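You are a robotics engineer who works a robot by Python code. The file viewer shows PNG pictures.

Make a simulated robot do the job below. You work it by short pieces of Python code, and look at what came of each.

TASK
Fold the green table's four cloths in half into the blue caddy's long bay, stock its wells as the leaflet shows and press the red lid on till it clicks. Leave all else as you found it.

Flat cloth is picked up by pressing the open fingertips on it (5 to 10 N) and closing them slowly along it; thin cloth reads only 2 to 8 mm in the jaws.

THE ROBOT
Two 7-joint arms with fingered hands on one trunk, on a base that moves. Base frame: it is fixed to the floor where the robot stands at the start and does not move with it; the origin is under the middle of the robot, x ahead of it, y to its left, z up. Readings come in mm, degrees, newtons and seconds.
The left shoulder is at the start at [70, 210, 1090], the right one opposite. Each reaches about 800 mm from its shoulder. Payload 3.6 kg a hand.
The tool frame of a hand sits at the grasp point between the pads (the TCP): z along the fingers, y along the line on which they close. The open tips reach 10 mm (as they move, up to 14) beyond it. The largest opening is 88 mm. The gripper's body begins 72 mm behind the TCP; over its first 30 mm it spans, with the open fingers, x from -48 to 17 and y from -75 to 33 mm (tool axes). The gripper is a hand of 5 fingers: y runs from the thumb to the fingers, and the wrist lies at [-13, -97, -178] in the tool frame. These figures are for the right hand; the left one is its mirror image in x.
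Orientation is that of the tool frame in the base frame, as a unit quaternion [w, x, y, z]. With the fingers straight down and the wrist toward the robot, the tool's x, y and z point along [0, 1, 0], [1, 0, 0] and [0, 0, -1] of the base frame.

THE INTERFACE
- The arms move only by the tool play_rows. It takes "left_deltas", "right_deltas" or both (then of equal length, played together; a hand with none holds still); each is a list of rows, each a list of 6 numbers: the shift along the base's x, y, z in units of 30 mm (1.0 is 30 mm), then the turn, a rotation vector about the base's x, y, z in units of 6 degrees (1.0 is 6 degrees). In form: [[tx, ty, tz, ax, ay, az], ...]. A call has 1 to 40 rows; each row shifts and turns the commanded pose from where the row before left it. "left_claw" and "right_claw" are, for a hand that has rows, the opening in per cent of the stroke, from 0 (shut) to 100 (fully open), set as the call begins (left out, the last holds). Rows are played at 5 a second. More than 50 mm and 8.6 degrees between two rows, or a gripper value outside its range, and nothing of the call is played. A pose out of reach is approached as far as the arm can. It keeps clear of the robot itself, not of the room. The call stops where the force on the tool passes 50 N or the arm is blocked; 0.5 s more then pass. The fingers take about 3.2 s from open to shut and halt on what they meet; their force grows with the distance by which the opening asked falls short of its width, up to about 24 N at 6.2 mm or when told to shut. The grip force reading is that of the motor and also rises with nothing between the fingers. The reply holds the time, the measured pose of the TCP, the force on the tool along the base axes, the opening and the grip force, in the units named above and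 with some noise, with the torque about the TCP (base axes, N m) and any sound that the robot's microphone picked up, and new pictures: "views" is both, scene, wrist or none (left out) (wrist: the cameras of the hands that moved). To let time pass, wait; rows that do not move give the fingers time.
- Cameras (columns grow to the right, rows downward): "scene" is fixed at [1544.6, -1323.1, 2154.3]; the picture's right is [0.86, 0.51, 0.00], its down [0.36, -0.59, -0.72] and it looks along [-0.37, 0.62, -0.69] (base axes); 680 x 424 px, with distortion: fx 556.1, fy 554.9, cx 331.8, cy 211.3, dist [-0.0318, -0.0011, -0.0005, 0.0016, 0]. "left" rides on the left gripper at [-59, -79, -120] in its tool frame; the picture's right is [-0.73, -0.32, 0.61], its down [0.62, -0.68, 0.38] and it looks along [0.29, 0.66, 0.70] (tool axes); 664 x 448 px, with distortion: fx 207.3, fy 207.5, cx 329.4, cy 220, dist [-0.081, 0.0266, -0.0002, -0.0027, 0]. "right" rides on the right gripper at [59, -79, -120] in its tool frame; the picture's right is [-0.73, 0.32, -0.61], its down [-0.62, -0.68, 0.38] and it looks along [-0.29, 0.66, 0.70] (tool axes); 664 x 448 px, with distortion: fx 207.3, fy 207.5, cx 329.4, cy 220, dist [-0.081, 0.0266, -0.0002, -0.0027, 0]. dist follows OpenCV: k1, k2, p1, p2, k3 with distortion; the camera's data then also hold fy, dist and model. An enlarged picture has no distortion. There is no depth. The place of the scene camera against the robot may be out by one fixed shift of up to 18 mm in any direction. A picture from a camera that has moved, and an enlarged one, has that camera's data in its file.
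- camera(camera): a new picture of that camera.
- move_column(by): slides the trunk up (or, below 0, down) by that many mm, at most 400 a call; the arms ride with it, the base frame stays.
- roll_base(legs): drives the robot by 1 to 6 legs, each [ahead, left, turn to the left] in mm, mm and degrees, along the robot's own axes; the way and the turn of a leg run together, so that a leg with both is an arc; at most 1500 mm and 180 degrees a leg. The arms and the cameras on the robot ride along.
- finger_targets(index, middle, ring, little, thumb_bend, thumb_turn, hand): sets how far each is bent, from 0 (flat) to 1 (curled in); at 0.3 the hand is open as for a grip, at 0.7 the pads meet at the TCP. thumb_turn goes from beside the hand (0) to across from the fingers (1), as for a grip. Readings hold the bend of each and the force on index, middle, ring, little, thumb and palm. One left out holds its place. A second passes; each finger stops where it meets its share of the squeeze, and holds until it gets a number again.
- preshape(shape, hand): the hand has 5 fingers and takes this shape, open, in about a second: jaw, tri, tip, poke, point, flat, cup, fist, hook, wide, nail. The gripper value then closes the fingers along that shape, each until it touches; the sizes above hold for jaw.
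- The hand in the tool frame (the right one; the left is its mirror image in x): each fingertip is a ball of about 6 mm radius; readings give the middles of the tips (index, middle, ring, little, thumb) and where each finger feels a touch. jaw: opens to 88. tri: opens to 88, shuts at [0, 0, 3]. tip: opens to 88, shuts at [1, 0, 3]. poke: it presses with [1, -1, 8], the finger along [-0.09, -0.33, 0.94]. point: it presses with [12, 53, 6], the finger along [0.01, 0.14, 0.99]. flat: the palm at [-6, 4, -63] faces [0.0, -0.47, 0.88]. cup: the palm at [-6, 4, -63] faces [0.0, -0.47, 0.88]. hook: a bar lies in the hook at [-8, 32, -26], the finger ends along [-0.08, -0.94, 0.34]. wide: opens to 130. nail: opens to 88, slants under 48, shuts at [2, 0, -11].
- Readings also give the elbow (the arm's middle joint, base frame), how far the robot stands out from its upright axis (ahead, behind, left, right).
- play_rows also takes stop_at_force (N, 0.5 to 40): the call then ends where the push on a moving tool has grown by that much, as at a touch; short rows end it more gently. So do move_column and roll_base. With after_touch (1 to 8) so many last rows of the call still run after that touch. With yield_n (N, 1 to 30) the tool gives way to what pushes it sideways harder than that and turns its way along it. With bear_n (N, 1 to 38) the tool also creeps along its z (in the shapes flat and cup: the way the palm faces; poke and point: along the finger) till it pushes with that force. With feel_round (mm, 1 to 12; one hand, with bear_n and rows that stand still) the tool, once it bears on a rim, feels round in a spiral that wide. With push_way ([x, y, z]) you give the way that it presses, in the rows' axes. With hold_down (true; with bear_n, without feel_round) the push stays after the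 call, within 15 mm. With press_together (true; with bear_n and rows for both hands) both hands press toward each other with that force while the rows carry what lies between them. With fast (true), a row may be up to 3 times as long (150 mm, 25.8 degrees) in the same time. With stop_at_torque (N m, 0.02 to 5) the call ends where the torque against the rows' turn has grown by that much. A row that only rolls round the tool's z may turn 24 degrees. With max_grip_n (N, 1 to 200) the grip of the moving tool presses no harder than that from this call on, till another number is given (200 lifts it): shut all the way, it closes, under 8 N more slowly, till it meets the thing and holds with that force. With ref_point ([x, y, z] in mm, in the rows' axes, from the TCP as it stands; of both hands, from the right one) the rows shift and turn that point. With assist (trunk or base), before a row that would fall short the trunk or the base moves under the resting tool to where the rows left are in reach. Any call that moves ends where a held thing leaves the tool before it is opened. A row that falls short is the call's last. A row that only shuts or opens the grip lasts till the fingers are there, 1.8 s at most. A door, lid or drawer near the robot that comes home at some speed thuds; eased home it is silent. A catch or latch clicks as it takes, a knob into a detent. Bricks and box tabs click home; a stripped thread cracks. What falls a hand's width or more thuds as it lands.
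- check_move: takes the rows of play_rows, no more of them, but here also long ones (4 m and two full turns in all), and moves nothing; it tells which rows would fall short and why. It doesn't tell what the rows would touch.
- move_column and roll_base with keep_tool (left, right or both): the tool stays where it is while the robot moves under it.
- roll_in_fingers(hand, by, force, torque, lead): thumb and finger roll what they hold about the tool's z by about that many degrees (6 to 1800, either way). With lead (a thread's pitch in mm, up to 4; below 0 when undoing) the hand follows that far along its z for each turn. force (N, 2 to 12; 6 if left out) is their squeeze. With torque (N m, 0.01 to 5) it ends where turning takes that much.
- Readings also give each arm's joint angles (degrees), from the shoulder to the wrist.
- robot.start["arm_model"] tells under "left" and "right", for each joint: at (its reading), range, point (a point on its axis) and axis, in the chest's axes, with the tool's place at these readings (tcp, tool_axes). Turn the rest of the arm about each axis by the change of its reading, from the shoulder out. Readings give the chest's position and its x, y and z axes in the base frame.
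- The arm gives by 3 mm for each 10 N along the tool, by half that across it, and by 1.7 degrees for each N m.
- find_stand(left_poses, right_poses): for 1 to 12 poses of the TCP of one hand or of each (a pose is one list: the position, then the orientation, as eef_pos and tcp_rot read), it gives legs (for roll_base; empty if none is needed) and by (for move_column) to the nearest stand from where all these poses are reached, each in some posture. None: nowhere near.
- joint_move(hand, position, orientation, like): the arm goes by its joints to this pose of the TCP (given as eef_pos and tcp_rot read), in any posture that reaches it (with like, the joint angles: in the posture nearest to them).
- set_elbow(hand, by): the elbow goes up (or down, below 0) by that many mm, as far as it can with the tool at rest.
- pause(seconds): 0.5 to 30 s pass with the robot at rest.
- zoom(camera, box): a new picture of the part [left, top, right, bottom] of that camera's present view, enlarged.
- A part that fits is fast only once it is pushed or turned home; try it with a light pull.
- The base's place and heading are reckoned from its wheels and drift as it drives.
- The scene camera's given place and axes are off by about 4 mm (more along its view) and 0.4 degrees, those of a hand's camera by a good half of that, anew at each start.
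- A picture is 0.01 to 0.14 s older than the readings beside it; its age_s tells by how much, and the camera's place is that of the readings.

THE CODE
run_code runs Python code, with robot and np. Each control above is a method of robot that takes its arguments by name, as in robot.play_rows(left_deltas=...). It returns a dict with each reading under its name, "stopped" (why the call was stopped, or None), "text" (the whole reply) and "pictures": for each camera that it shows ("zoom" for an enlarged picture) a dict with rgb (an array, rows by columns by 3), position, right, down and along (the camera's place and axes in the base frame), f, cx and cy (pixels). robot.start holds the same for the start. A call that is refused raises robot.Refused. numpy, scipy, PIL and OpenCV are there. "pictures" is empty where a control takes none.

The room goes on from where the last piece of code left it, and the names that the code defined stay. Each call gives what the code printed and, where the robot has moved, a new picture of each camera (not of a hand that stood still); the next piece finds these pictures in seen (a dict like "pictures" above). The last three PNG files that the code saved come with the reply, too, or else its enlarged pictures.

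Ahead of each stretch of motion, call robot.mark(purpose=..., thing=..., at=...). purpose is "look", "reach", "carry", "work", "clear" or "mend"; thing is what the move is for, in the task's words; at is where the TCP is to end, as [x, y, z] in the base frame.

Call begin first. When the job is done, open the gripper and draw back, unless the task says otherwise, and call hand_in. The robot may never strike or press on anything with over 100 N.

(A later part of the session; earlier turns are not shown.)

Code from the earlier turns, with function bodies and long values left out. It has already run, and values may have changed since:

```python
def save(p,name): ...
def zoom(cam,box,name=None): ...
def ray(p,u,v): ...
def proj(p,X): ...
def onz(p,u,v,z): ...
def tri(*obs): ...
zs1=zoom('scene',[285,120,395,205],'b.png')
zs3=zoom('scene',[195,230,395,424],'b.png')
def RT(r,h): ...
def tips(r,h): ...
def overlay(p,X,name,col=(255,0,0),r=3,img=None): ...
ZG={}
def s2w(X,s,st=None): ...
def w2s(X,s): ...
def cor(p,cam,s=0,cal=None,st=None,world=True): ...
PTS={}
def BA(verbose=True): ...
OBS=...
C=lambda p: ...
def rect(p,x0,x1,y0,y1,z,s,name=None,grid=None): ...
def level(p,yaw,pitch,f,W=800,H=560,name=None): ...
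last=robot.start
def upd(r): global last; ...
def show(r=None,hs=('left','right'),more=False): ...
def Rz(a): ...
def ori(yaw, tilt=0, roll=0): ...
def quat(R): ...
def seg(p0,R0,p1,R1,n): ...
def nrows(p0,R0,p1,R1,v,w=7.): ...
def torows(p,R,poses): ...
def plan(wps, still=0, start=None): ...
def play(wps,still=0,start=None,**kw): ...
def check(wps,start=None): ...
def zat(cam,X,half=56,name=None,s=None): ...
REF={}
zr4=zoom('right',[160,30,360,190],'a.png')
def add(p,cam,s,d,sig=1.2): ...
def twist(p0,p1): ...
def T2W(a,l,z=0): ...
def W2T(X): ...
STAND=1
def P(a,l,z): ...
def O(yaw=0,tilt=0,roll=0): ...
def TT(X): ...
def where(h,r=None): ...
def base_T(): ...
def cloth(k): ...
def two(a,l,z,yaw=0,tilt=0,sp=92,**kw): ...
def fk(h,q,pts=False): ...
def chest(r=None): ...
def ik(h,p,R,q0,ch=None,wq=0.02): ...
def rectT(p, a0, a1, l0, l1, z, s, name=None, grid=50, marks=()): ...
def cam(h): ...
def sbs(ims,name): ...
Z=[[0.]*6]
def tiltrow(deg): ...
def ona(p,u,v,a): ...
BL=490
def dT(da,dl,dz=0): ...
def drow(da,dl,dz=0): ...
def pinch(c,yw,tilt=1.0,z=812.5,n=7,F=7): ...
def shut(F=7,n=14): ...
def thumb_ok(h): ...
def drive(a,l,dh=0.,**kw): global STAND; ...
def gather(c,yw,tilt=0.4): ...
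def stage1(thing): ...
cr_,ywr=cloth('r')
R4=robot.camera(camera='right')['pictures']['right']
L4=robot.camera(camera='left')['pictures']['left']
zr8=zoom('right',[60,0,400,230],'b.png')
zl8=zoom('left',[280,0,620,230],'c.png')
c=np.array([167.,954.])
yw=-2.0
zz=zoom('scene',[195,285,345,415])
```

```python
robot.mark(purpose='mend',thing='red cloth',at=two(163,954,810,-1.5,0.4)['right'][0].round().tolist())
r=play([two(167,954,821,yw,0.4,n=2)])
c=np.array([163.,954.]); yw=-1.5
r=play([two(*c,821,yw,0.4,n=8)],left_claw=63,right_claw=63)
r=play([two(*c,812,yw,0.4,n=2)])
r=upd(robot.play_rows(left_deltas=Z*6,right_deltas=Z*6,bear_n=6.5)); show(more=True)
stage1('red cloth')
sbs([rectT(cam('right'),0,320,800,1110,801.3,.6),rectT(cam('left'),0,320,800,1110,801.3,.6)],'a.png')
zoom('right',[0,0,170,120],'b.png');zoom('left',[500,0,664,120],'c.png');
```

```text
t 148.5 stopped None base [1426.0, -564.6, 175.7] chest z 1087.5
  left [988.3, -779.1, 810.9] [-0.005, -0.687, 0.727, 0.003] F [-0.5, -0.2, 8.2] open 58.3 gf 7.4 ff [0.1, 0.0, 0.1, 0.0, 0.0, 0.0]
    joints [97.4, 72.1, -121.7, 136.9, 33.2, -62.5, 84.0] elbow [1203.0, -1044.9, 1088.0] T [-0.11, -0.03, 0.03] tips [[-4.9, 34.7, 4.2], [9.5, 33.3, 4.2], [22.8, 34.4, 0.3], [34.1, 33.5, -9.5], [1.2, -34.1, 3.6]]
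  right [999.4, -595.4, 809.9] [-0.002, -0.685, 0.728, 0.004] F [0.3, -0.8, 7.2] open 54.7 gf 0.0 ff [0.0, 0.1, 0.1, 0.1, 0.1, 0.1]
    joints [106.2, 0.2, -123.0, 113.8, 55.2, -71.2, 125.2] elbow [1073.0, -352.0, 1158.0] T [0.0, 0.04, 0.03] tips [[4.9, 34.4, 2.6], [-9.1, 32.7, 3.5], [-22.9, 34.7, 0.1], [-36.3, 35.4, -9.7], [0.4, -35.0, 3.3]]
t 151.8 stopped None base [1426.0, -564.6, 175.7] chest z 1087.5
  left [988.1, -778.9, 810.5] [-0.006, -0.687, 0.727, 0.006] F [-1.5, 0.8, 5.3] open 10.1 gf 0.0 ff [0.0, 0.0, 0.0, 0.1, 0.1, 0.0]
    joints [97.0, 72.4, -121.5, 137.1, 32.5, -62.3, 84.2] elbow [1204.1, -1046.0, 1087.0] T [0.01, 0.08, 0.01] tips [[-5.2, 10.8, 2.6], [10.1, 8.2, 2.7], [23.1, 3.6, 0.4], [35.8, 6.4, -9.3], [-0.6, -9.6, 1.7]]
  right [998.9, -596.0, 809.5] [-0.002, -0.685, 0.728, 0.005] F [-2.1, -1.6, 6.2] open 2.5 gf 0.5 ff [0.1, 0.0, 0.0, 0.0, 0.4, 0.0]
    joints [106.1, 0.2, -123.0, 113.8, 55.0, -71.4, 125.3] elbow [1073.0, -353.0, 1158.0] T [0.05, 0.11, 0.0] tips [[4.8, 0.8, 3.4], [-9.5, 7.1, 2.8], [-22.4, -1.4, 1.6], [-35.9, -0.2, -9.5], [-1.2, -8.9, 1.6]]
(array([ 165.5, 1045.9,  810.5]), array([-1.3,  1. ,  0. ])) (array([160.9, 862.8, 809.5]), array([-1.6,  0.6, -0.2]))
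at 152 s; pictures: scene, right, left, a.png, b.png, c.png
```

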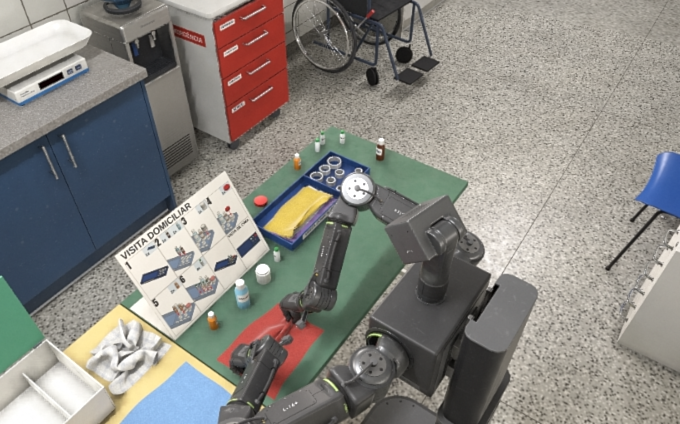

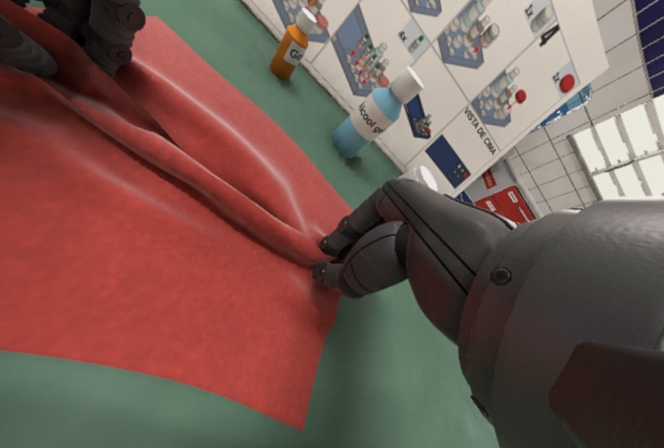

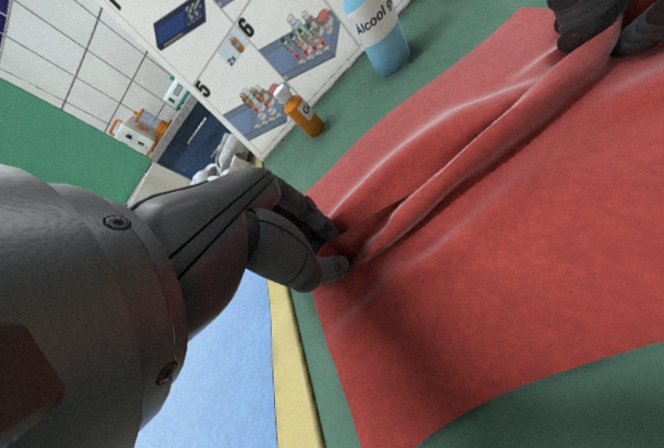

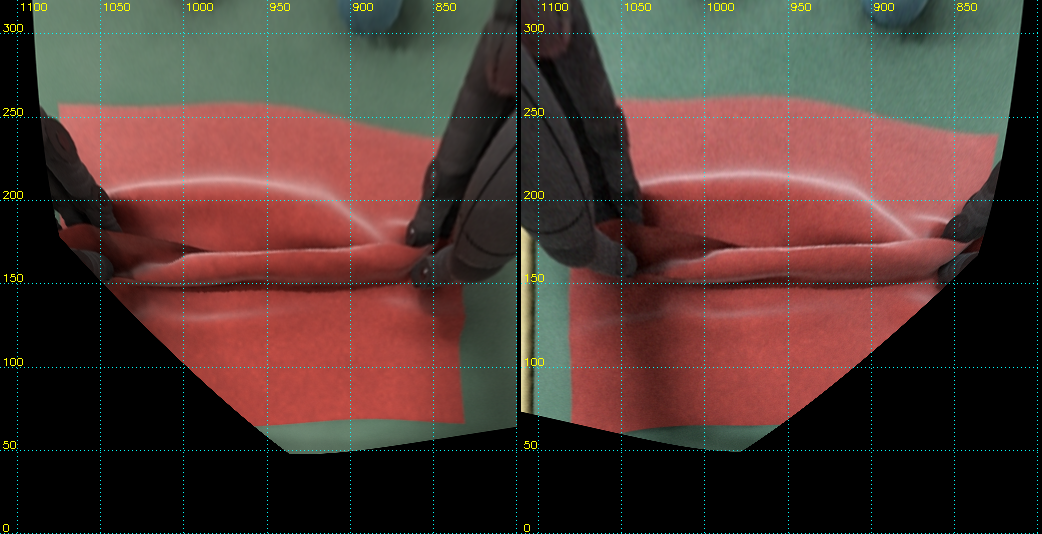

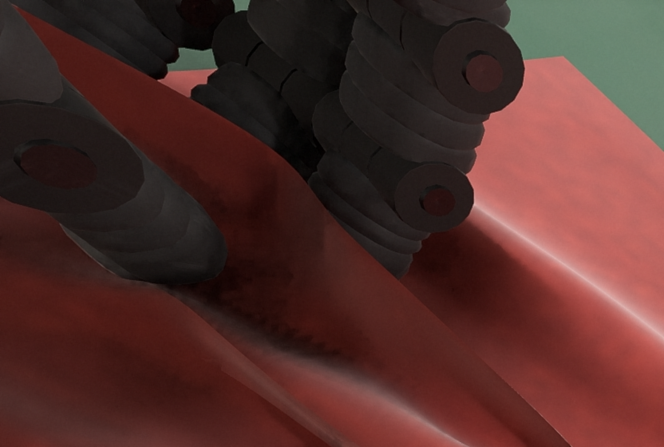

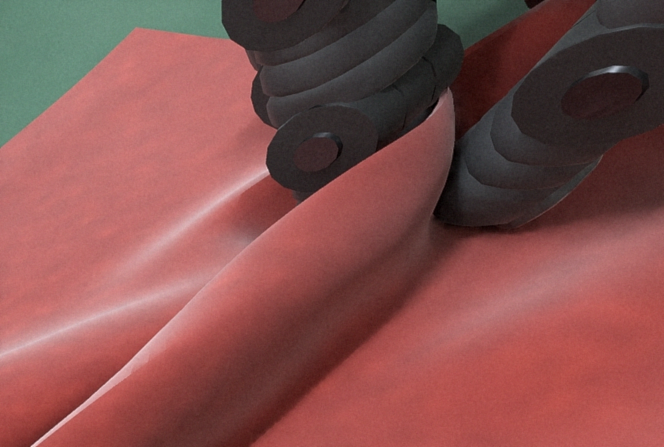

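```python
r=upd(robot.play_rows(left_deltas=Z*6,right_deltas=Z*6,bear_n=3,left_claw=0,right_claw=0)); show(more=True)
print(thumb_ok('left'),thumb_ok('right'))
if thumb_ok('left') and thumb_ok('right'):
    robot.mark(purpose='carry',thing='red cloth',at=two(490,BL,950,0,28)['right'][0].round().tolist())
    r=play([two(*c,835,yw,1,v=9),two(c[0]+5,c[1]-5,900,yw,5,v=17),two(c[0]+15,c[1]-15,990,yw,14,v=24)]); show(more=True); print(where('left'),where('right'))
def chest_at(a,l,z=1090): return (P(a,l,z),Rz(last['robot x, y, heading'][2]))
items={'alc':('left',317,889,893,30),'jar':('left',329,780,840,20),'salD':('left',342,695,852,10),'or2':('left',334,997,858,40),'lid':('left',557,519,812,0),'lidR':('right',557,519,812,20),'alW':('left',462,313,899,-20),'jarWL':('left',457,204,846,-30),'jarWR':('right',457,204,846,0),'orB':('left',405,301,864,-20),'s4':('left',352,320,858,-20),
'iod':('right',338,62,880,0),'brW':('right',461,260,886,0),'or1':('right',564,293,858,0),'salB':('right',576,115,852,0),'salC':('right',514,65,852,0),'s3':('right',352,280,858,0),'s1':('right',352,200,858,0)}
for st_ in[(-140,370)]:
  for k,(h,a,l,z,y) in items.items():
    q,e=ik(h,P(a,l,z),O(y,0),[95,40,-105,100,55,-50,80],chest_at(*st_)); print(st_,k,q.round(),round(e,1))
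```

```text
t 153.8 stopped None base [1426.0, -564.6, 175.7] chest z 1087.5
  left [988.5, -779.2, 811.0] [-0.005, -0.687, 0.727, 0.005] F [1.8, -0.3, 4.0] open 0.7 gf 24.0 ff [0.0, 0.0, 0.1, 0.1, 0.0, 0.0]
    joints [97.1, 72.4, -121.3, 137.0, 33.0, -62.3, 83.9] elbow [1204.1, -1046.0, 1087.0] T [0.01, 0.02, -0.01] tips [[-5.5, 9.0, 3.5], [9.7, 0.2, 1.0], [22.8, -0.1, -0.6], [36.8, 2.5, -9.6], [-2.4, -1.1, 0.1]]
  right [1000.0, -595.5, 809.6] [-0.002, -0.685, 0.728, 0.006] F [0.0, 0.7, 3.9] open 0.0 gf 23.9 ff [0.0, 0.0, 0.0, 0.1, 0.0, 0.0]
    joints [106.1, 0.2, -122.9, 113.9, 55.0, -71.5, 125.3] elbow [1073.0, -353.0, 1157.0] T [-0.02, 0.07, 0.04] tips [[4.8, 0.8, 3.4], [-7.8, 5.4, 2.6], [-22.4, -1.4, 1.6], [-35.9, -0.2, -9.5], [-2.3, -4.7, 1.1]]
True True
t 156.6 stopped None base [1426.0, -564.6, 175.7] chest z 1086.9
  left [975.2, -767.3, 955.3] [-0.062, -0.683, 0.725, 0.063] F [0.5, 0.3, 0.5] open 0.0 gf 23.7 ff [0.0, 0.0, 0.0, 0.0, 0.0, 0.0]
    joints [113.9, 75.4, -108.4, 143.9, 51.7, -73.0, 76.0] elbow [1223.0, -1053.0, 1121.0] T [-0.03, 0.0, 0.03] tips [[-4.4, 8.5, 3.8], [9.7, 0.2, 1.0], [22.2, -0.9, -0.8], [35.5, 0.4, -10.8], [-2.4, -1.1, 0.1]]
  right [986.3, -582.5, 966.5] [-0.071, -0.684, 0.723, 0.072] F [-0.3, -0.1, -1.2] open 0.0 gf 23.5 ff [0.0, 0.0, 0.0, 0.0, 0.0, 0.0]
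    joints [131.5, 5.5, -116.5, 122.4, 67.9, -70.7, 121.8] elbow [1135.0, -330.0, 1281.0] T [-0.01, 0.05, 0.04] tips [[4.8, 0.8, 3.4], [-7.9, 5.6, 2.3], [-22.4, -1.4, 1.6], [-35.9, -0.2, -9.5], [-2.3, -4.7, 1.1]]
(array([ 178.8, 1034.8,  955.3]), array([-1.5, 10.1,  0.2])) (array([174. , 849.7, 966.5]), array([-1.2, 11.6,  0.2]))
(-140, 370) alc [ 96.  98. -99. 108.  61. -62.  50.] 0.0
(-140, 370) jar [  93.   90. -107.  119.   49.  -58.   65.] 0.0
(-140, 370) salD [  96.   81. -109.  124.   49.  -61.   68.] 0.0
(-140, 370) or2 [  95.   92. -105.   83.   65.  -51.   45.] 0.0
(-140, 370) lid [  88.   28. -107.   65.   65.  -47.   55.] 0.0
(-140, 370) lidR [ 78. -21. -90.  21.  64. -42.  29.] 37.1
(-140, 370) alW [  97.   14. -103.   81.   67.  -58.   60.] 0.0
(-140, 370) jarWL [  89.   -4. -102.   60.   68.  -51.   48.] 0.0
(-140, 370) jarWR [  96.   37. -110.   95.   57.  -55.   70.] 0.0
(-140, 370) orB [  96.   15. -107.   94.   58.  -60.   75.] 0.0
(-140, 370) s4 [  97.   20. -107.  109.   53.  -65.   84.] 0.0
(-140, 370) iod [ 100.   74. -108.  122.   58.  -57.   56.] 0.0
(-140, 370) brW [  99.   30. -107.   93.   61.  -61.   72.] 0.0
(-140, 370) or1 [  89.   10. -102.   51.   69.  -54.   50.] 0.0
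(-140, 370) salB [ 87.  28. -97.  50.  77. -47.  28.] 0.0
(-140, 370) salC [  92.   45. -105.   74.   73.  -45.   37.] 0.0
(-140, 370) s3 [  98.   34. -109.  118.   50.  -72.   92.] 0.0
(-140, 370) s1 [  98.   49. -111.  122.   49.  -66.   83.] 0.0
at 157 s; pictures: scene, right, left
```

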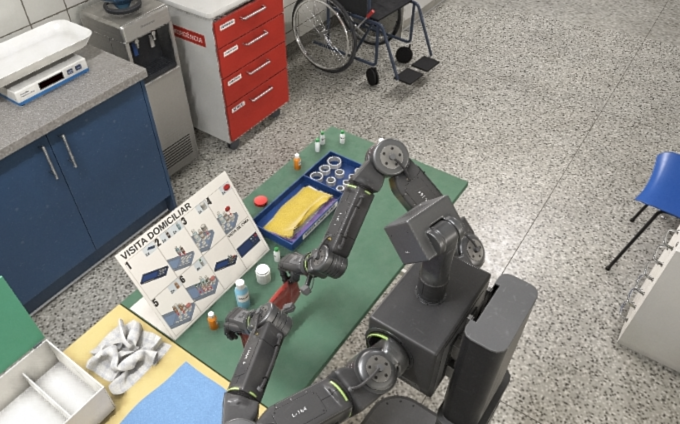

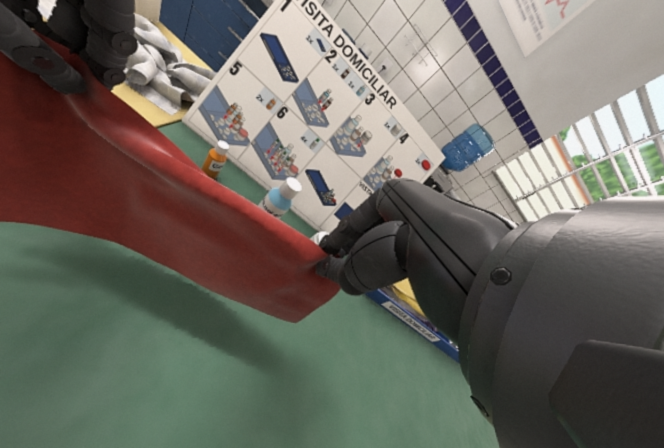

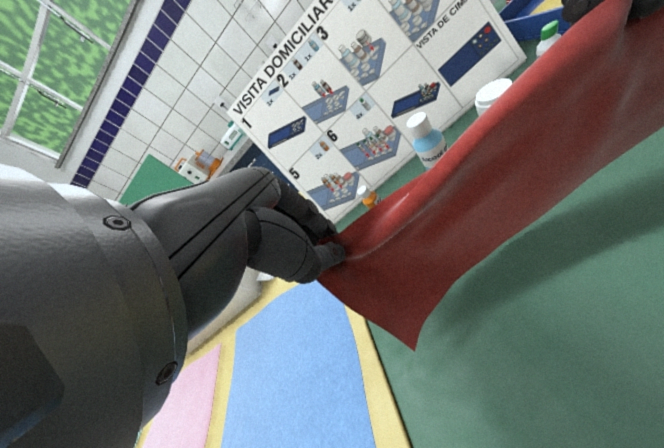

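```python
print(last['text'][:400]); print('...',last['text'][-400:])
mv=[two(208,925,985,-1.5,13,v=15)]
r=check(mv)
for h in('left','right'): print(h,(np.array(last[h+'_fingertips'])@mv[0][h][1].T+mv[0][h][0]).round()[0])
```

```text
time_s: 156.6
left_eef_pos: [975.2, -767.3, 955.3]
left_tcp_rot: [-0.062, -0.683, 0.725, 0.063]
left_force: [0.5, 0.3, 0.5]
left_ft_torque: [-0.03, 0.0, 0.03]
left_opening: 0.0
left_gripper_force: 23.7
left_shape: jaw
left_bend: [0.66, 0.72, 0.72, 0.72, 0.71, 1.0]
left_finger forces: [0.0, 0.0, 0.0, 0.0, 0.0, 0.0]
left_fingertips: [[-4.4, 8.5, 3.8], [9.7, 0.2, 1.0], [22.2, -0.9, -0.8], [35.5, 0.4,
...  1281.0]
left joints allow a turn about the tool's z of: [160.0, 0.0]
right joints allow a turn about the tool's z of: [60.0, -60.0]
trunk travel left (down, up): [-623.0, 317.0]
robot x, y, heading: [1426.0, -564.6, 175.7]
stands out: [470.0, 270.0, 570.0, 290.0]
chest position: [1424.9, -567.3, 1086.9]
chest axes: [[-0.9973, 0.0731, -0.0023], [-0.0731, -0.9973, -0.0014], [-0.0024, -0.0012, 1.0]]
every row is in reach
left fingertips at the last pose, as now bent (base frame): [[936.0, -743.0, 983.0], [944.0, -757.0, 983.0], [944.0, -771.0, 984.0], [944.0, -784.0, 994.0], [946.0, -746.0, 984.0]]
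right fingertips at the last pose, as now bent (base frame): [[954.0, -569.0, 982.0], [950.0, -556.0, 983.0], [958.0, -542.0, 983.0], [960.0, -529.0, 994.0], [961.0, -563.0, 982.0]]
left [ 935. -743.  983.]
right [ 953. -569.  982.]
at 157 s; pictures: scene
```

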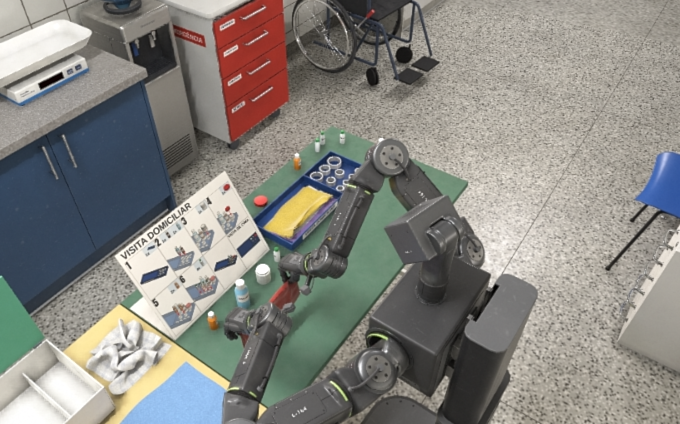

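```python
robot.mark(purpose='carry',thing='red cloth',at=two(490,BL,950,0,28)['right'][0].round().tolist())
r=play(mv); show(); print(where('left'),where('right'))
if r['stopped'] is None:
    r=drive(-140,375); show(); print(where('left'),where('right'))
    zr9=zoom('right',[130,0,430,260],'a.png'); zl9=zoom('left',[300,0,600,260],'b.png'); za3=zoom('scene',[235,155,365,260],'c.png')
```

```text
t 158.6 stopped None base [1426.0, -564.6, 175.7] chest z 1086.9
  left [944.3, -748.3, 984.6] [-0.078, -0.682, 0.723, 0.085] F [0.5, 0.0, 0.6] open 0.0 gf 24.3 ff [0.1, 0.0, 0.0, 0.0, 0.0, 0.1]
  right [955.1, -564.7, 984.7] [-0.077, -0.681, 0.723, 0.084] F [0.3, -0.1, -0.9] open 0.0 gf 23.9 ff [0.0, 0.1, 0.1, 0.0, 0.1, 0.0]
(array([ 210.3, 1016.8,  984.6]), array([-1.4, 13.2, -0.2])) (array([205.7, 833. , 984.7]), array([-1.5, 13.1, -0.2]))
leg [ 143. -436.    0.] stopped None base (array([-138.9,  363.8]), np.float64(-2.569391026895204))
t 162.1 stopped None base [1315.3, -107.4, 175.5] chest z 1086.9
  left [831.5, -288.8, 984.5] [-0.078, -0.68, 0.724, 0.086] F [0.4, 0.4, 1.1] open 0.0 gf 24.1 ff [0.0, 0.0, 0.0, 0.1, 0.0, 0.0]
  right [843.6, -105.2, 984.2] [-0.077, -0.679, 0.725, 0.084] F [-0.8, 0.0, -0.9] open 0.0 gf 23.9 ff [0.1, 0.1, 0.0, 0.1, 0.0, 0.0]
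(array([338.6, 561.4, 984.5]), array([-1.7, 13.3, -0.2])) (array([332.7, 377.5, 984.2]), array([-1.8, 13.1, -0.1]))
at 163 s; pictures: scene, right, left, a.png, b.png, c.png
```

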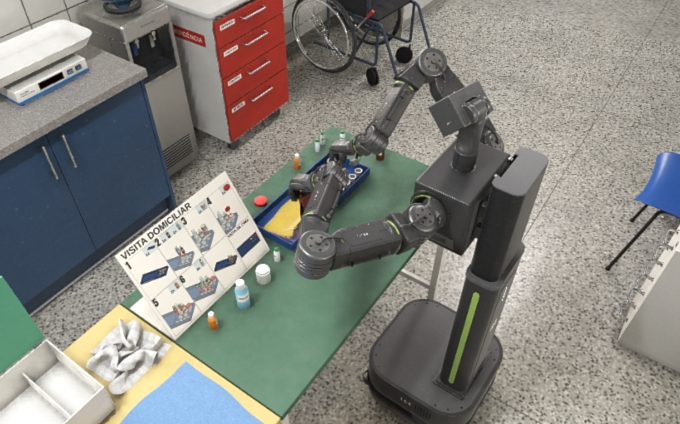

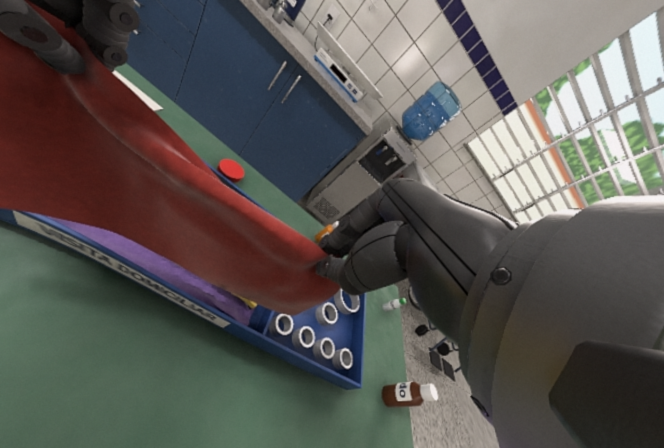

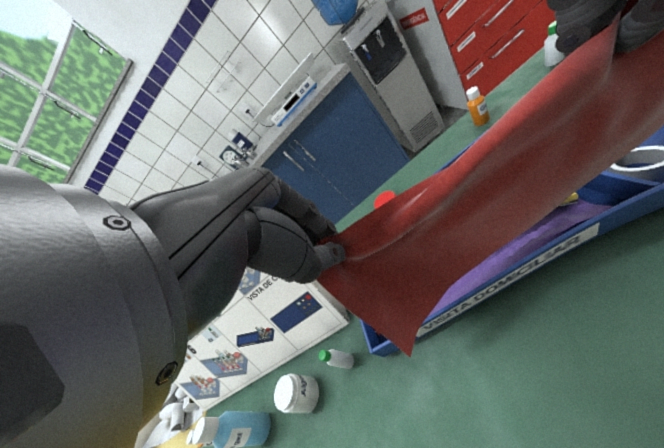

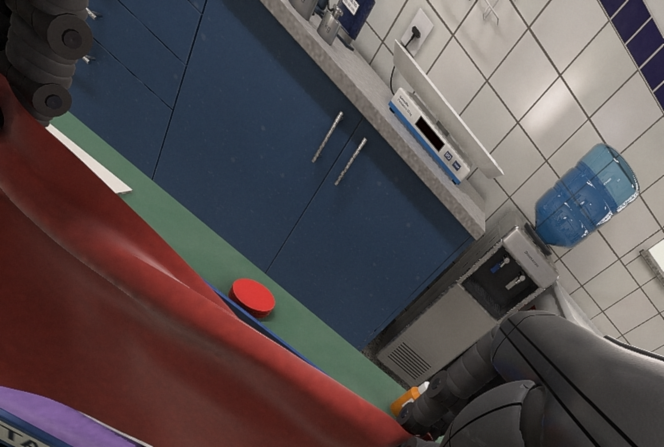

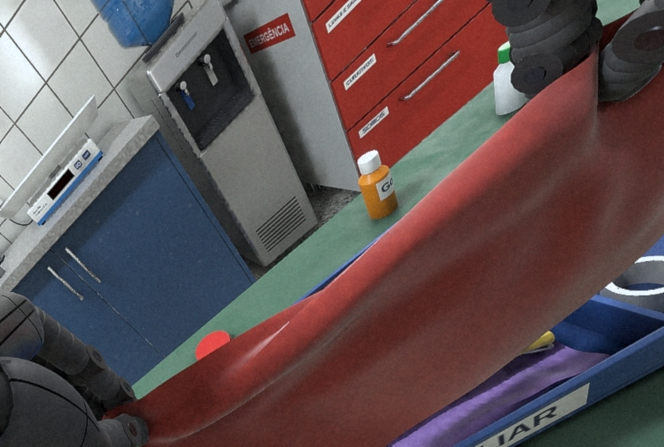

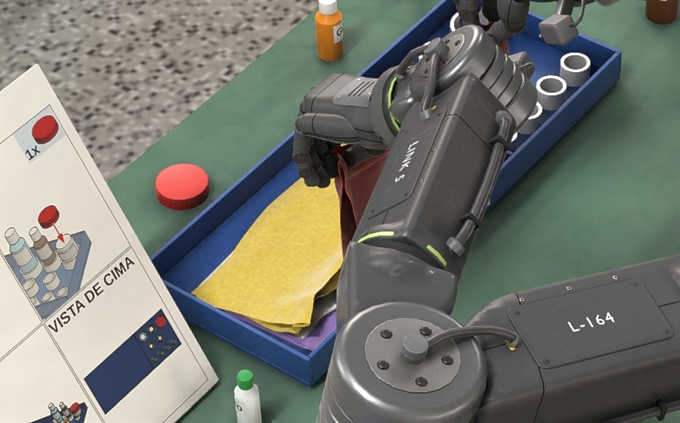

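```python
zr10=zoom('right',[250,280,450,420],'a.png'); zl10=zoom('left',[180,310,420,448],'b.png')
```

```text
at 163 s; pictures: a.png, b.png
```

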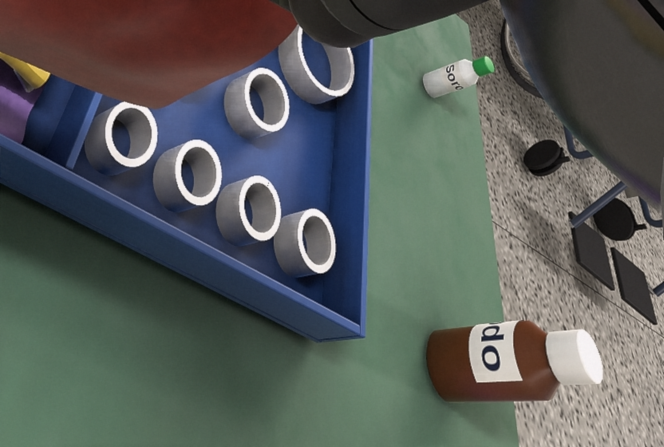

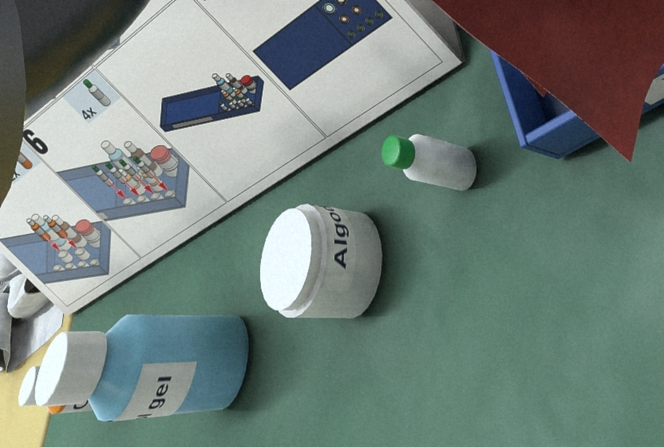

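```python
add(zr10,'right',STAND,{'s4':(131,134),'s3':(201,172),'s2':(260,208),'s1':(317,241),'orA':(267,100),'iod':(590,357),'salC':(490,65)})
add(zr9,'right',STAND,{'lid':(253,295)}); add(zl9,'left',STAND,{'orTop':(368,157)})
add(zl10,'left',STAND,{'salD':(391,151),'jar':(286,259),'alc':(52,369),'cFR':(524,148)})
add(zs1,'scene',0,{'iod':(545,99)}); add(zr4,'right',0,{'iod':(326,11)},2.)
g=BA(); print(base_T(),where('left'),where('right'),W2T(PTS['iod']))
mv=[two(420,BL-2,985,0,22,v=30),two(468,BL,968,0,26,v=22),two(484,BL,945,0,28,v=14)]
r=robot.check_move(**plan(mv+[two(436,BL,892,0,30),two(380,BL,853,0,24)])); print(r['text'][:200])
```

```text
{'scene': [-6.84, 9.66, 9.41, -0.16, 0.05, 0.2], 'left': [1.7, 2.59, 1.45, -0.22, 0.28, -0.14], 'right': [-1.98, -1.74, -2.41, -0.37, 0.26, 0.23]} {0: [0.0, 0.0, 0.0], 1: [-28.79, -12.01, -0.89], 2: [-32.85, -9.61, -1.23], 3: [-36.95, -6.57, -1.48], 4: [-26.72, -4.77, -0.91]} {'rim': np.float64(836.2), 'sal': np.float64(858.5), 'table': np.float64(801.4), 'well': np.float64(827.1)} rms 0.88
bad [('orA', 'right', [1.9, 2.7]), ('orB', 'right', [2.6, 1.3]), ('cNL', 'right', [1.0, 2.8]), ('salA', 'right', [-0.2, 2.5]), ('pFL', 'right', [-2.7, -0.6])]
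(array([-133.1,  362. ]), np.float64(-1.805357477135857)) (array([341.7, 566. , 984.5]), array([-0.9, 13.3, -0.2])) (array([338.2, 382. , 984.2]), array([-1.1, 13.1, -0.1])) [339.1  68.3 892.6]
every row is in reach
left fingertips at the last pose, as now bent (base frame): [[784.0, -297.0, 853.0], [793.0, -312.0, 852.0], [793.0, -326.0, 852.0], [795.0, -339.0, 862.0], [794.0, -301.0, 852.0
at 163 s; pictures: scene
```

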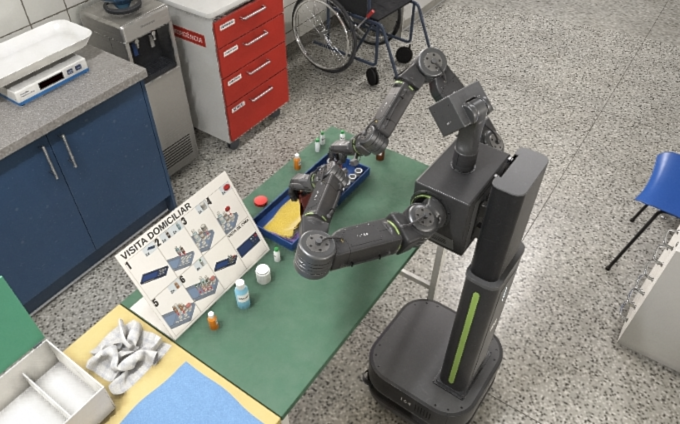

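```python
print({k:W2T(PTS[k]) for k in('cFR','cNR','dF','dN')})
BL=float(np.mean([W2T(PTS[k])[1] for k in('cFR','cNR','dF','dN')]))-1; print(BL)
mv=[two(420,BL-2,985,0,22,v=30),two(468,BL,968,0,26,v=22),two(484,BL,945,0,28,v=14)]
robot.mark(purpose='carry',thing='red cloth',at=mv[-1]['right'][0].round().tolist())
r=play(mv); show(); print(where('left'),where('right'))
za1=zoom('right',[100,200,380,400],'a.png');za2=zoom('left',[300,200,620,420],'b.png');za3=zoom('scene',[235,155,348,245],'c.png')
```

```text
{'cFR': array([325.9, 637.8, 836.3]), 'cNR': array([504. , 636.1, 836. ]), 'dF': array([326.7, 345. , 836.9]), 'dN': array([497.4, 343.2, 836.7])}
489.50821581845514
t 165.3 stopped None base [1315.3, -107.3, 175.6] chest z 1087.7
  left [689.0, -298.0, 944.9] [-0.168, -0.669, 0.703, 0.175] F [0.2, -0.1, 2.2] open 0.0 gf 24.2 ff [0.0, 0.0, 0.0, 0.0, 0.0, 0.1]
  right [697.9, -114.8, 944.7] [-0.167, -0.671, 0.701, 0.175] F [-1.0, -0.7, -1.6] open 0.0 gf 23.7 ff [0.1, 0.0, 0.0, 0.1, 0.0, 0.0]
(array([483.6, 581.9, 944.9]), array([-0.1, 28.1,  0.1])) (array([483.3, 398.4, 944.7]), array([ 0.2, 28. , -0. ]))
at 166 s; pictures: scene, right, left, a.png, b.png, c.png
```

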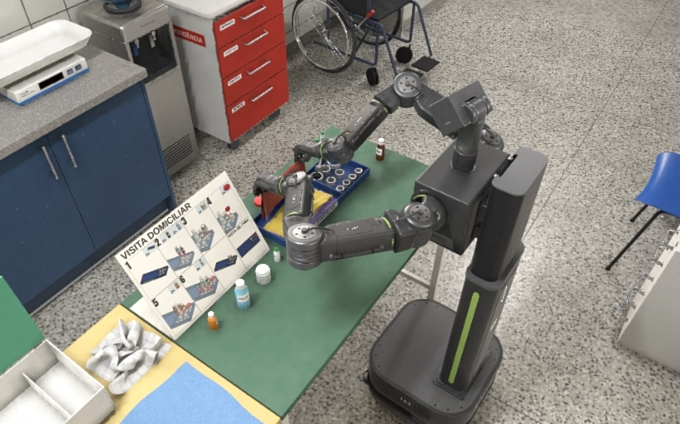

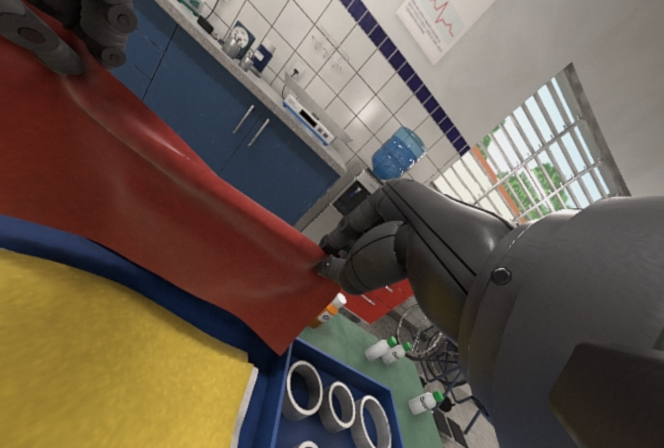

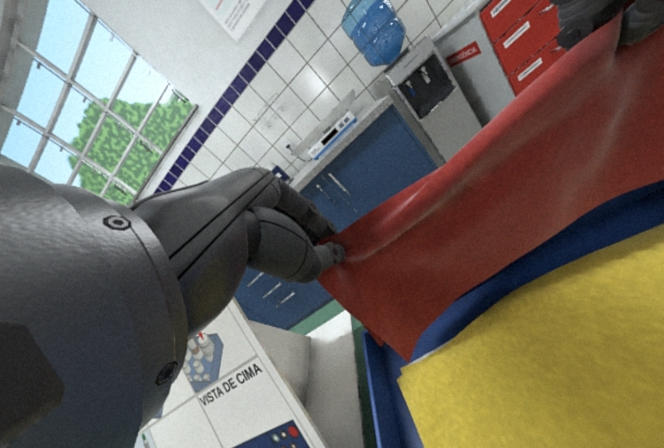

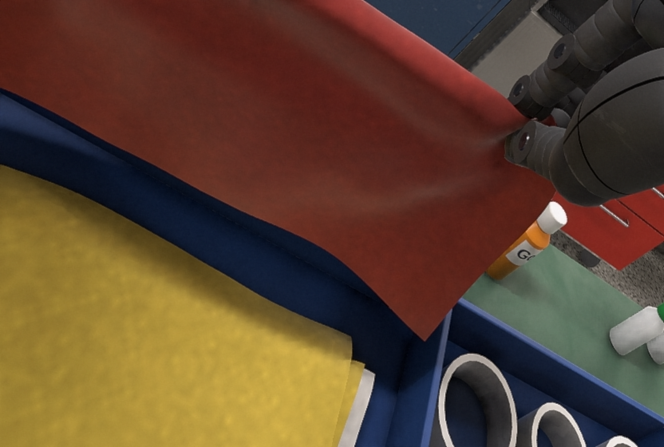

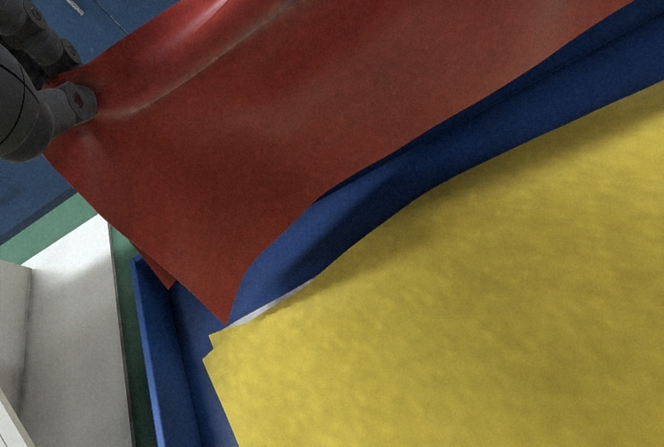

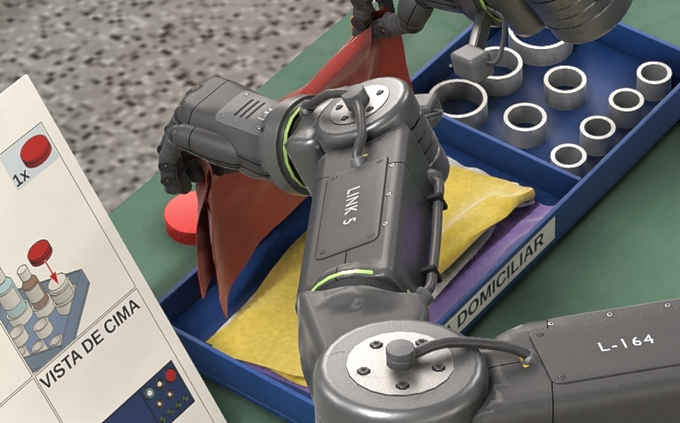

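```python
X,e=tri((cor(za2,'left',STAND),227,325),(C(za3),224,321)); print(W2T(X),e)
X,e=tri((cor(za2,'left',STAND),170,290),(C(za3),203,299)); print(W2T(X),e)
B2=BL+4
robot.mark(purpose='work',thing='red cloth',at=two(385,B2,853,0,24)['right'][0].round().tolist())
r=play([two(494,B2,932,0,31,v=12),two(486,B2,919,0,32,v=9),two(462,B2,904,0,32,v=12),two(436,B2,886,0,30,v=13),two(410,B2,868,0,28,v=13),two(386,B2,853,0,26,v=11)]); show(); print(where('left'),where('right'))
za3=zoom('scene',[235,165,348,255],'c.png')
sbs([rectT(cam('right'),300,520,320,660,818,.6),rectT(cam('left'),300,520,320,660,818,.6)],'a.png')
```

```text
[462.4 601.4 823. ] [0.2, 0.2]
[470.6 611.4 848.6] [0.2, 0.2]
t 170.1 stopped None base [1315.3, -107.3, 175.6] chest z 1087.0
  left [787.1, -306.3, 853.3] [-0.152, -0.673, 0.705, 0.163] F [0.0, 0.7, 2.4] open 0.0 gf 24.0 ff [0.0, 0.0, 0.0, 0.0, 0.0, 0.1]
  right [795.1, -121.1, 853.0] [-0.154, -0.673, 0.705, 0.164] F [-0.9, -0.8, -1.2] open 0.0 gf 23.7 ff [0.0, 0.0, 0.1, 0.0, 0.1, 0.0]
(array([385.2, 585.5, 853.3]), array([-0. , 25.8, -0.3])) (array([385.9, 400.2, 853. ]), array([-0. , 26. , -0.2]))
at 170 s; pictures: scene, right, left, c.png, a.png
```

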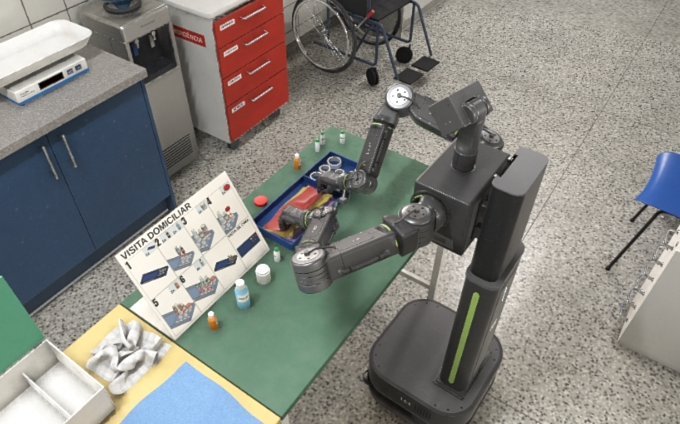

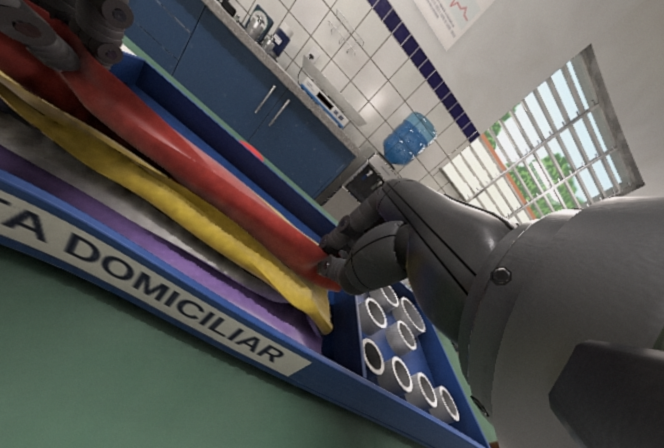

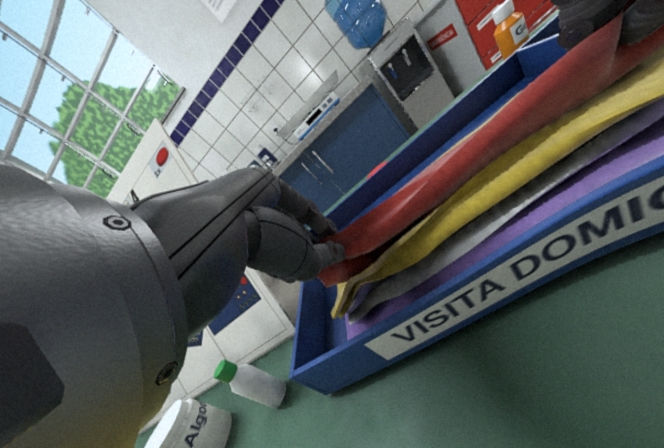

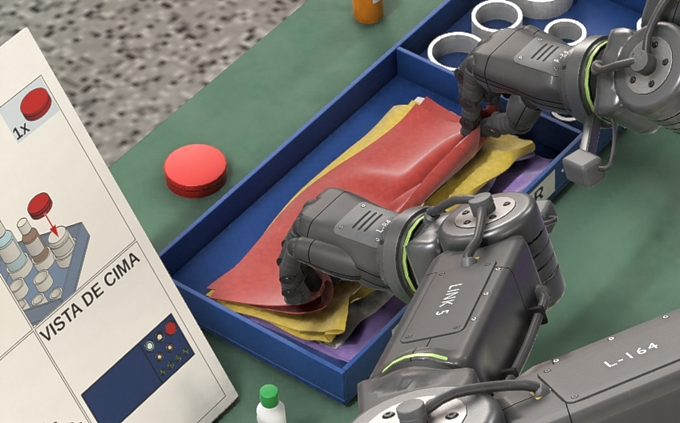

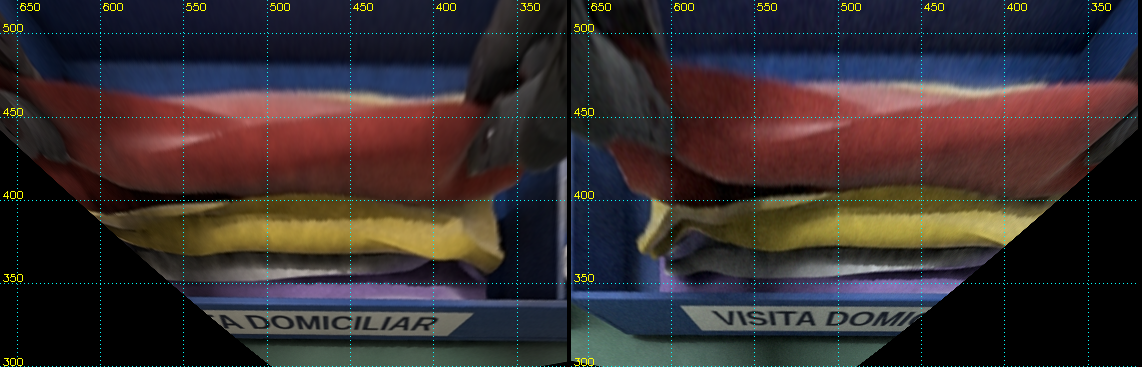

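```python
robot.mark(purpose='clear',thing='red cloth',at=two(340,B2,915,0,15)['right'][0].round().tolist())
r=play([two(379,B2,853,0,28,n=5)],left_claw=36,right_claw=36); show()
r=play([two(364,B2,868,0,26,v=10),two(348,B2,892,0,20,v=15),dict(left=(P(345,B2+92+45,935),O(4,10)),right=(P(345,B2-92-45,935),O(0,10)),v=30)],left_claw=50,right_claw=50); show(more=True)
za3=zoom('scene',[235,165,348,255],'c.png')
sbs([rectT(cam('right'),300,520,320,660,826,.6),rectT(cam('left'),300,520,320,660,826,.6),rectT(C(za3),300,520,320,660,826,.6)],'a.png')
```

```text
t 171.4 stopped None base [1315.3, -107.3, 175.6] chest z 1086.5
  left [792.9, -306.7, 853.0] [-0.169, -0.669, 0.703, 0.175] F [0.1, 0.3, 2.6] open 31.0 gf 0.0 ff [0.0, 0.0, 0.0, 0.0, 0.1, 0.0]
  right [802.3, -123.6, 853.1] [-0.168, -0.67, 0.702, 0.173] F [-1.4, -1.3, -1.1] open 33.1 gf 0.0 ff [0.1, 0.0, 0.0, 0.0, 0.0, 0.1]
t 174.3 stopped None base [1315.3, -107.3, 175.6] chest z 1086.3
  left [825.2, -352.4, 934.0] [0.062, 0.713, -0.696, -0.061] F [0.9, 0.1, 0.6] open 43.2 gf 0.3 ff [0.0, 0.1, 0.0, 0.0, 0.0, 0.1]
    joints [104.1, 78.9, -103.4, 135.8, 48.0, -69.0, 71.6] elbow [1121.0, -601.0, 1101.0] T [-0.03, 0.04, 0.03] tips [[-4.3, 28.1, 3.3], [9.0, 28.0, 3.8], [22.5, 28.2, 0.3], [35.9, 30.7, -10.2], [0.3, -28.9, 3.3]]
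  right [838.3, -78.5, 934.6] [-0.061, -0.688, 0.721, 0.064] F [-0.3, -0.5, -0.9] open 43.6 gf 0.0 ff [0.1, 0.0, 0.0, 0.0, 0.0, 0.0]
    joints [124.1, 14.2, -121.0, 121.5, 58.8, -68.1, 115.8] elbow [1007.0, 177.0, 1244.0] T [0.04, 0.04, -0.02] tips [[5.2, 28.4, 3.1], [-9.0, 28.8, 3.5], [-23.2, 28.2, 0.2], [-36.5, 29.2, -9.6], [0.4, -29.4, 1.8]]
at 174 s; pictures: scene, right, left, c.png, a.png
```

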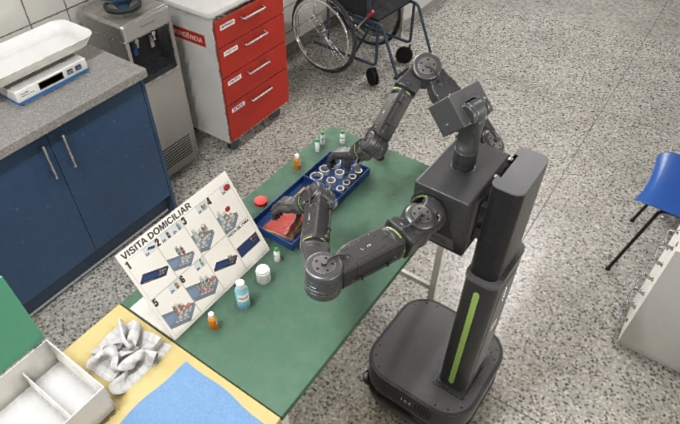

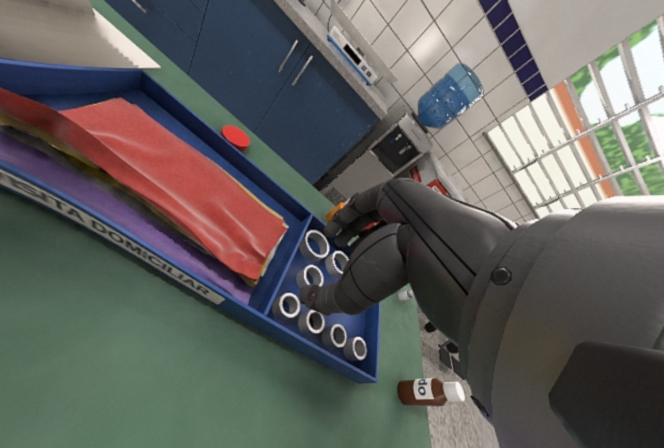

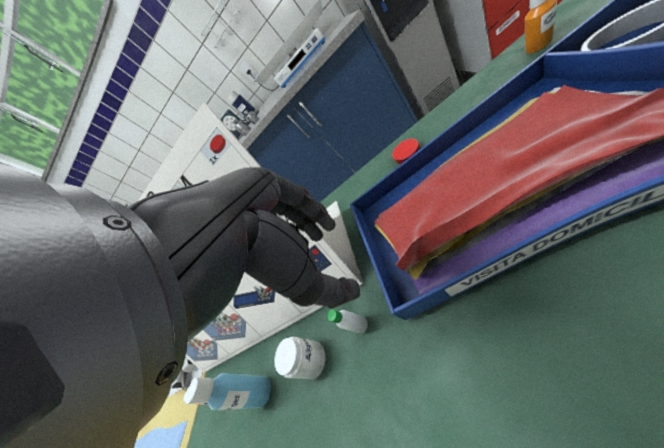

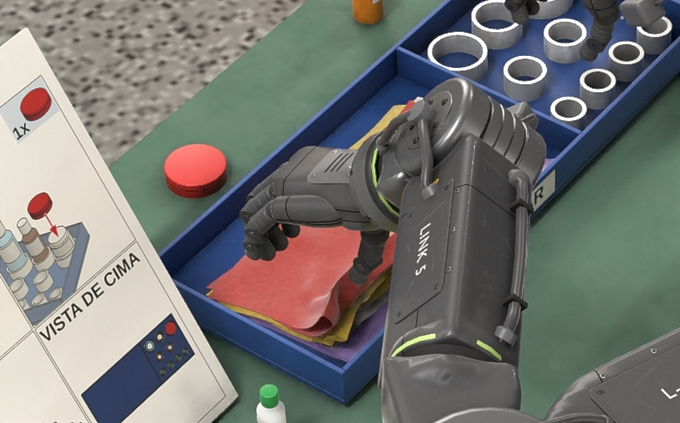

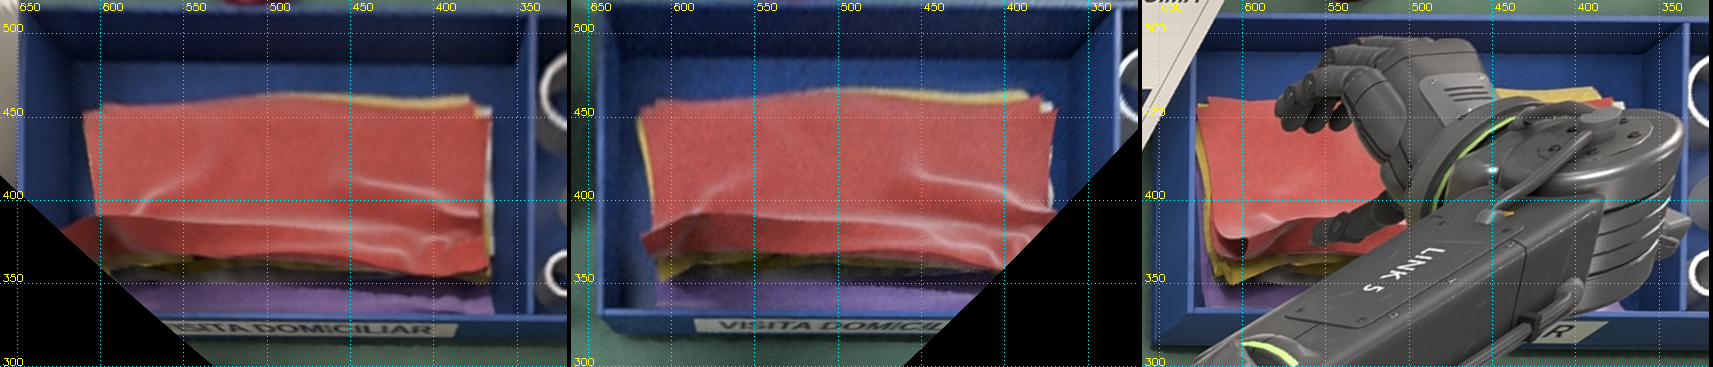

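```python
za1=zoom('right',[0,60,310,320],'a.png');za2=zoom('left',[345,60,664,320],'b.png');za4=zoom('left',[360,190,480,300],'c.png')
```

```text
at 174 s; pictures: a.png, b.png, c.png
```

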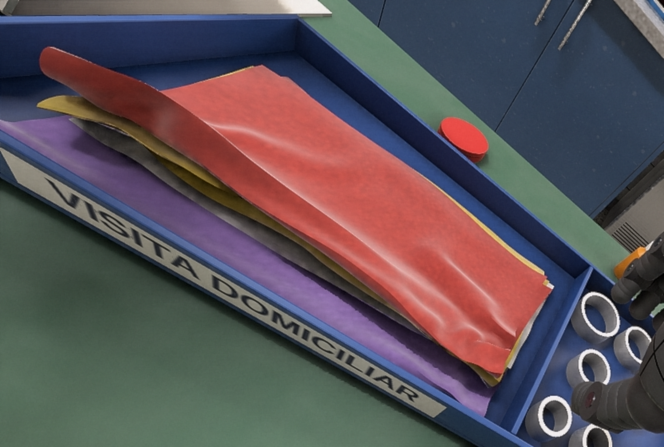

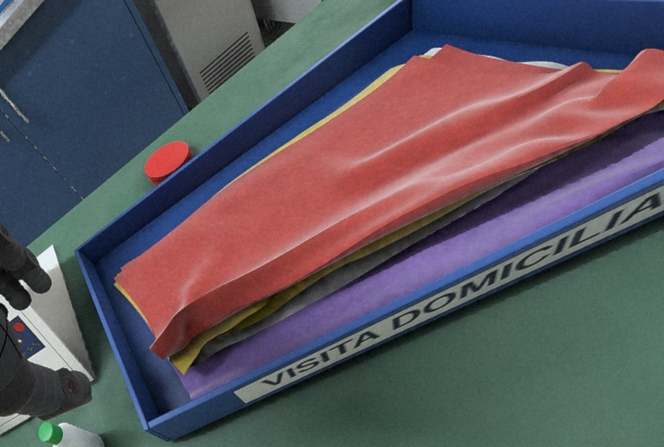

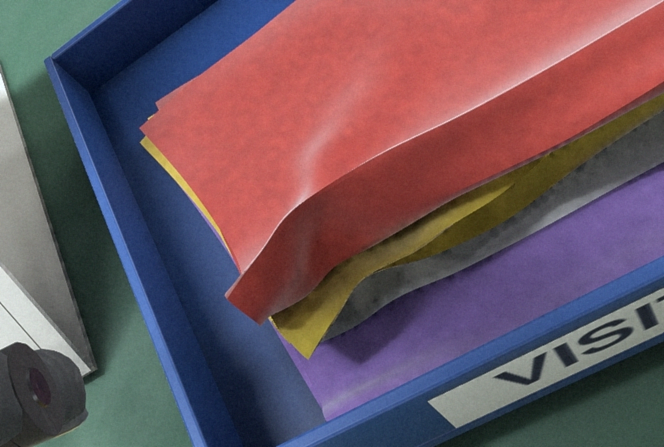

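```python
A1=cor(za1,'right',STAND);A2=cor(za2,'left',STAND);A4=cor(za4,'left',STAND)
for n,o in {'red crest L':[(A1,46,48),(A4,225,295)],'yel L':[(A1,37,105),(A4,308,359)],'red topL':[(A1,262,65),(A4,139,127)],'red R far':[(A1,552,289),(A2,447,46)],'red R fold':[(A1,507,349),(A2,650,48)],'red crest2':[(A1,160,91),(A4,305,198)]}.items():
    X,e=tri(*o); print(n,W2T(X),e)
```

```text
red crest L [364.6 612.8 845.7] [1.3, 1.3]
yel L [351.1 606.3 823.8] [0.0, 0.0]
red topL [466.4 622.4 812.1] [0.6, 0.6]
red R far [459.6 362.6 817.8] [0.3, 0.3]
red R fold [369.2 375.1 842.2] [1.0, 1.0]
red crest2 [375.5 582.  849.5] [0.5, 0.5]
at 174 s; pictures: none, as the robot has not moved
```

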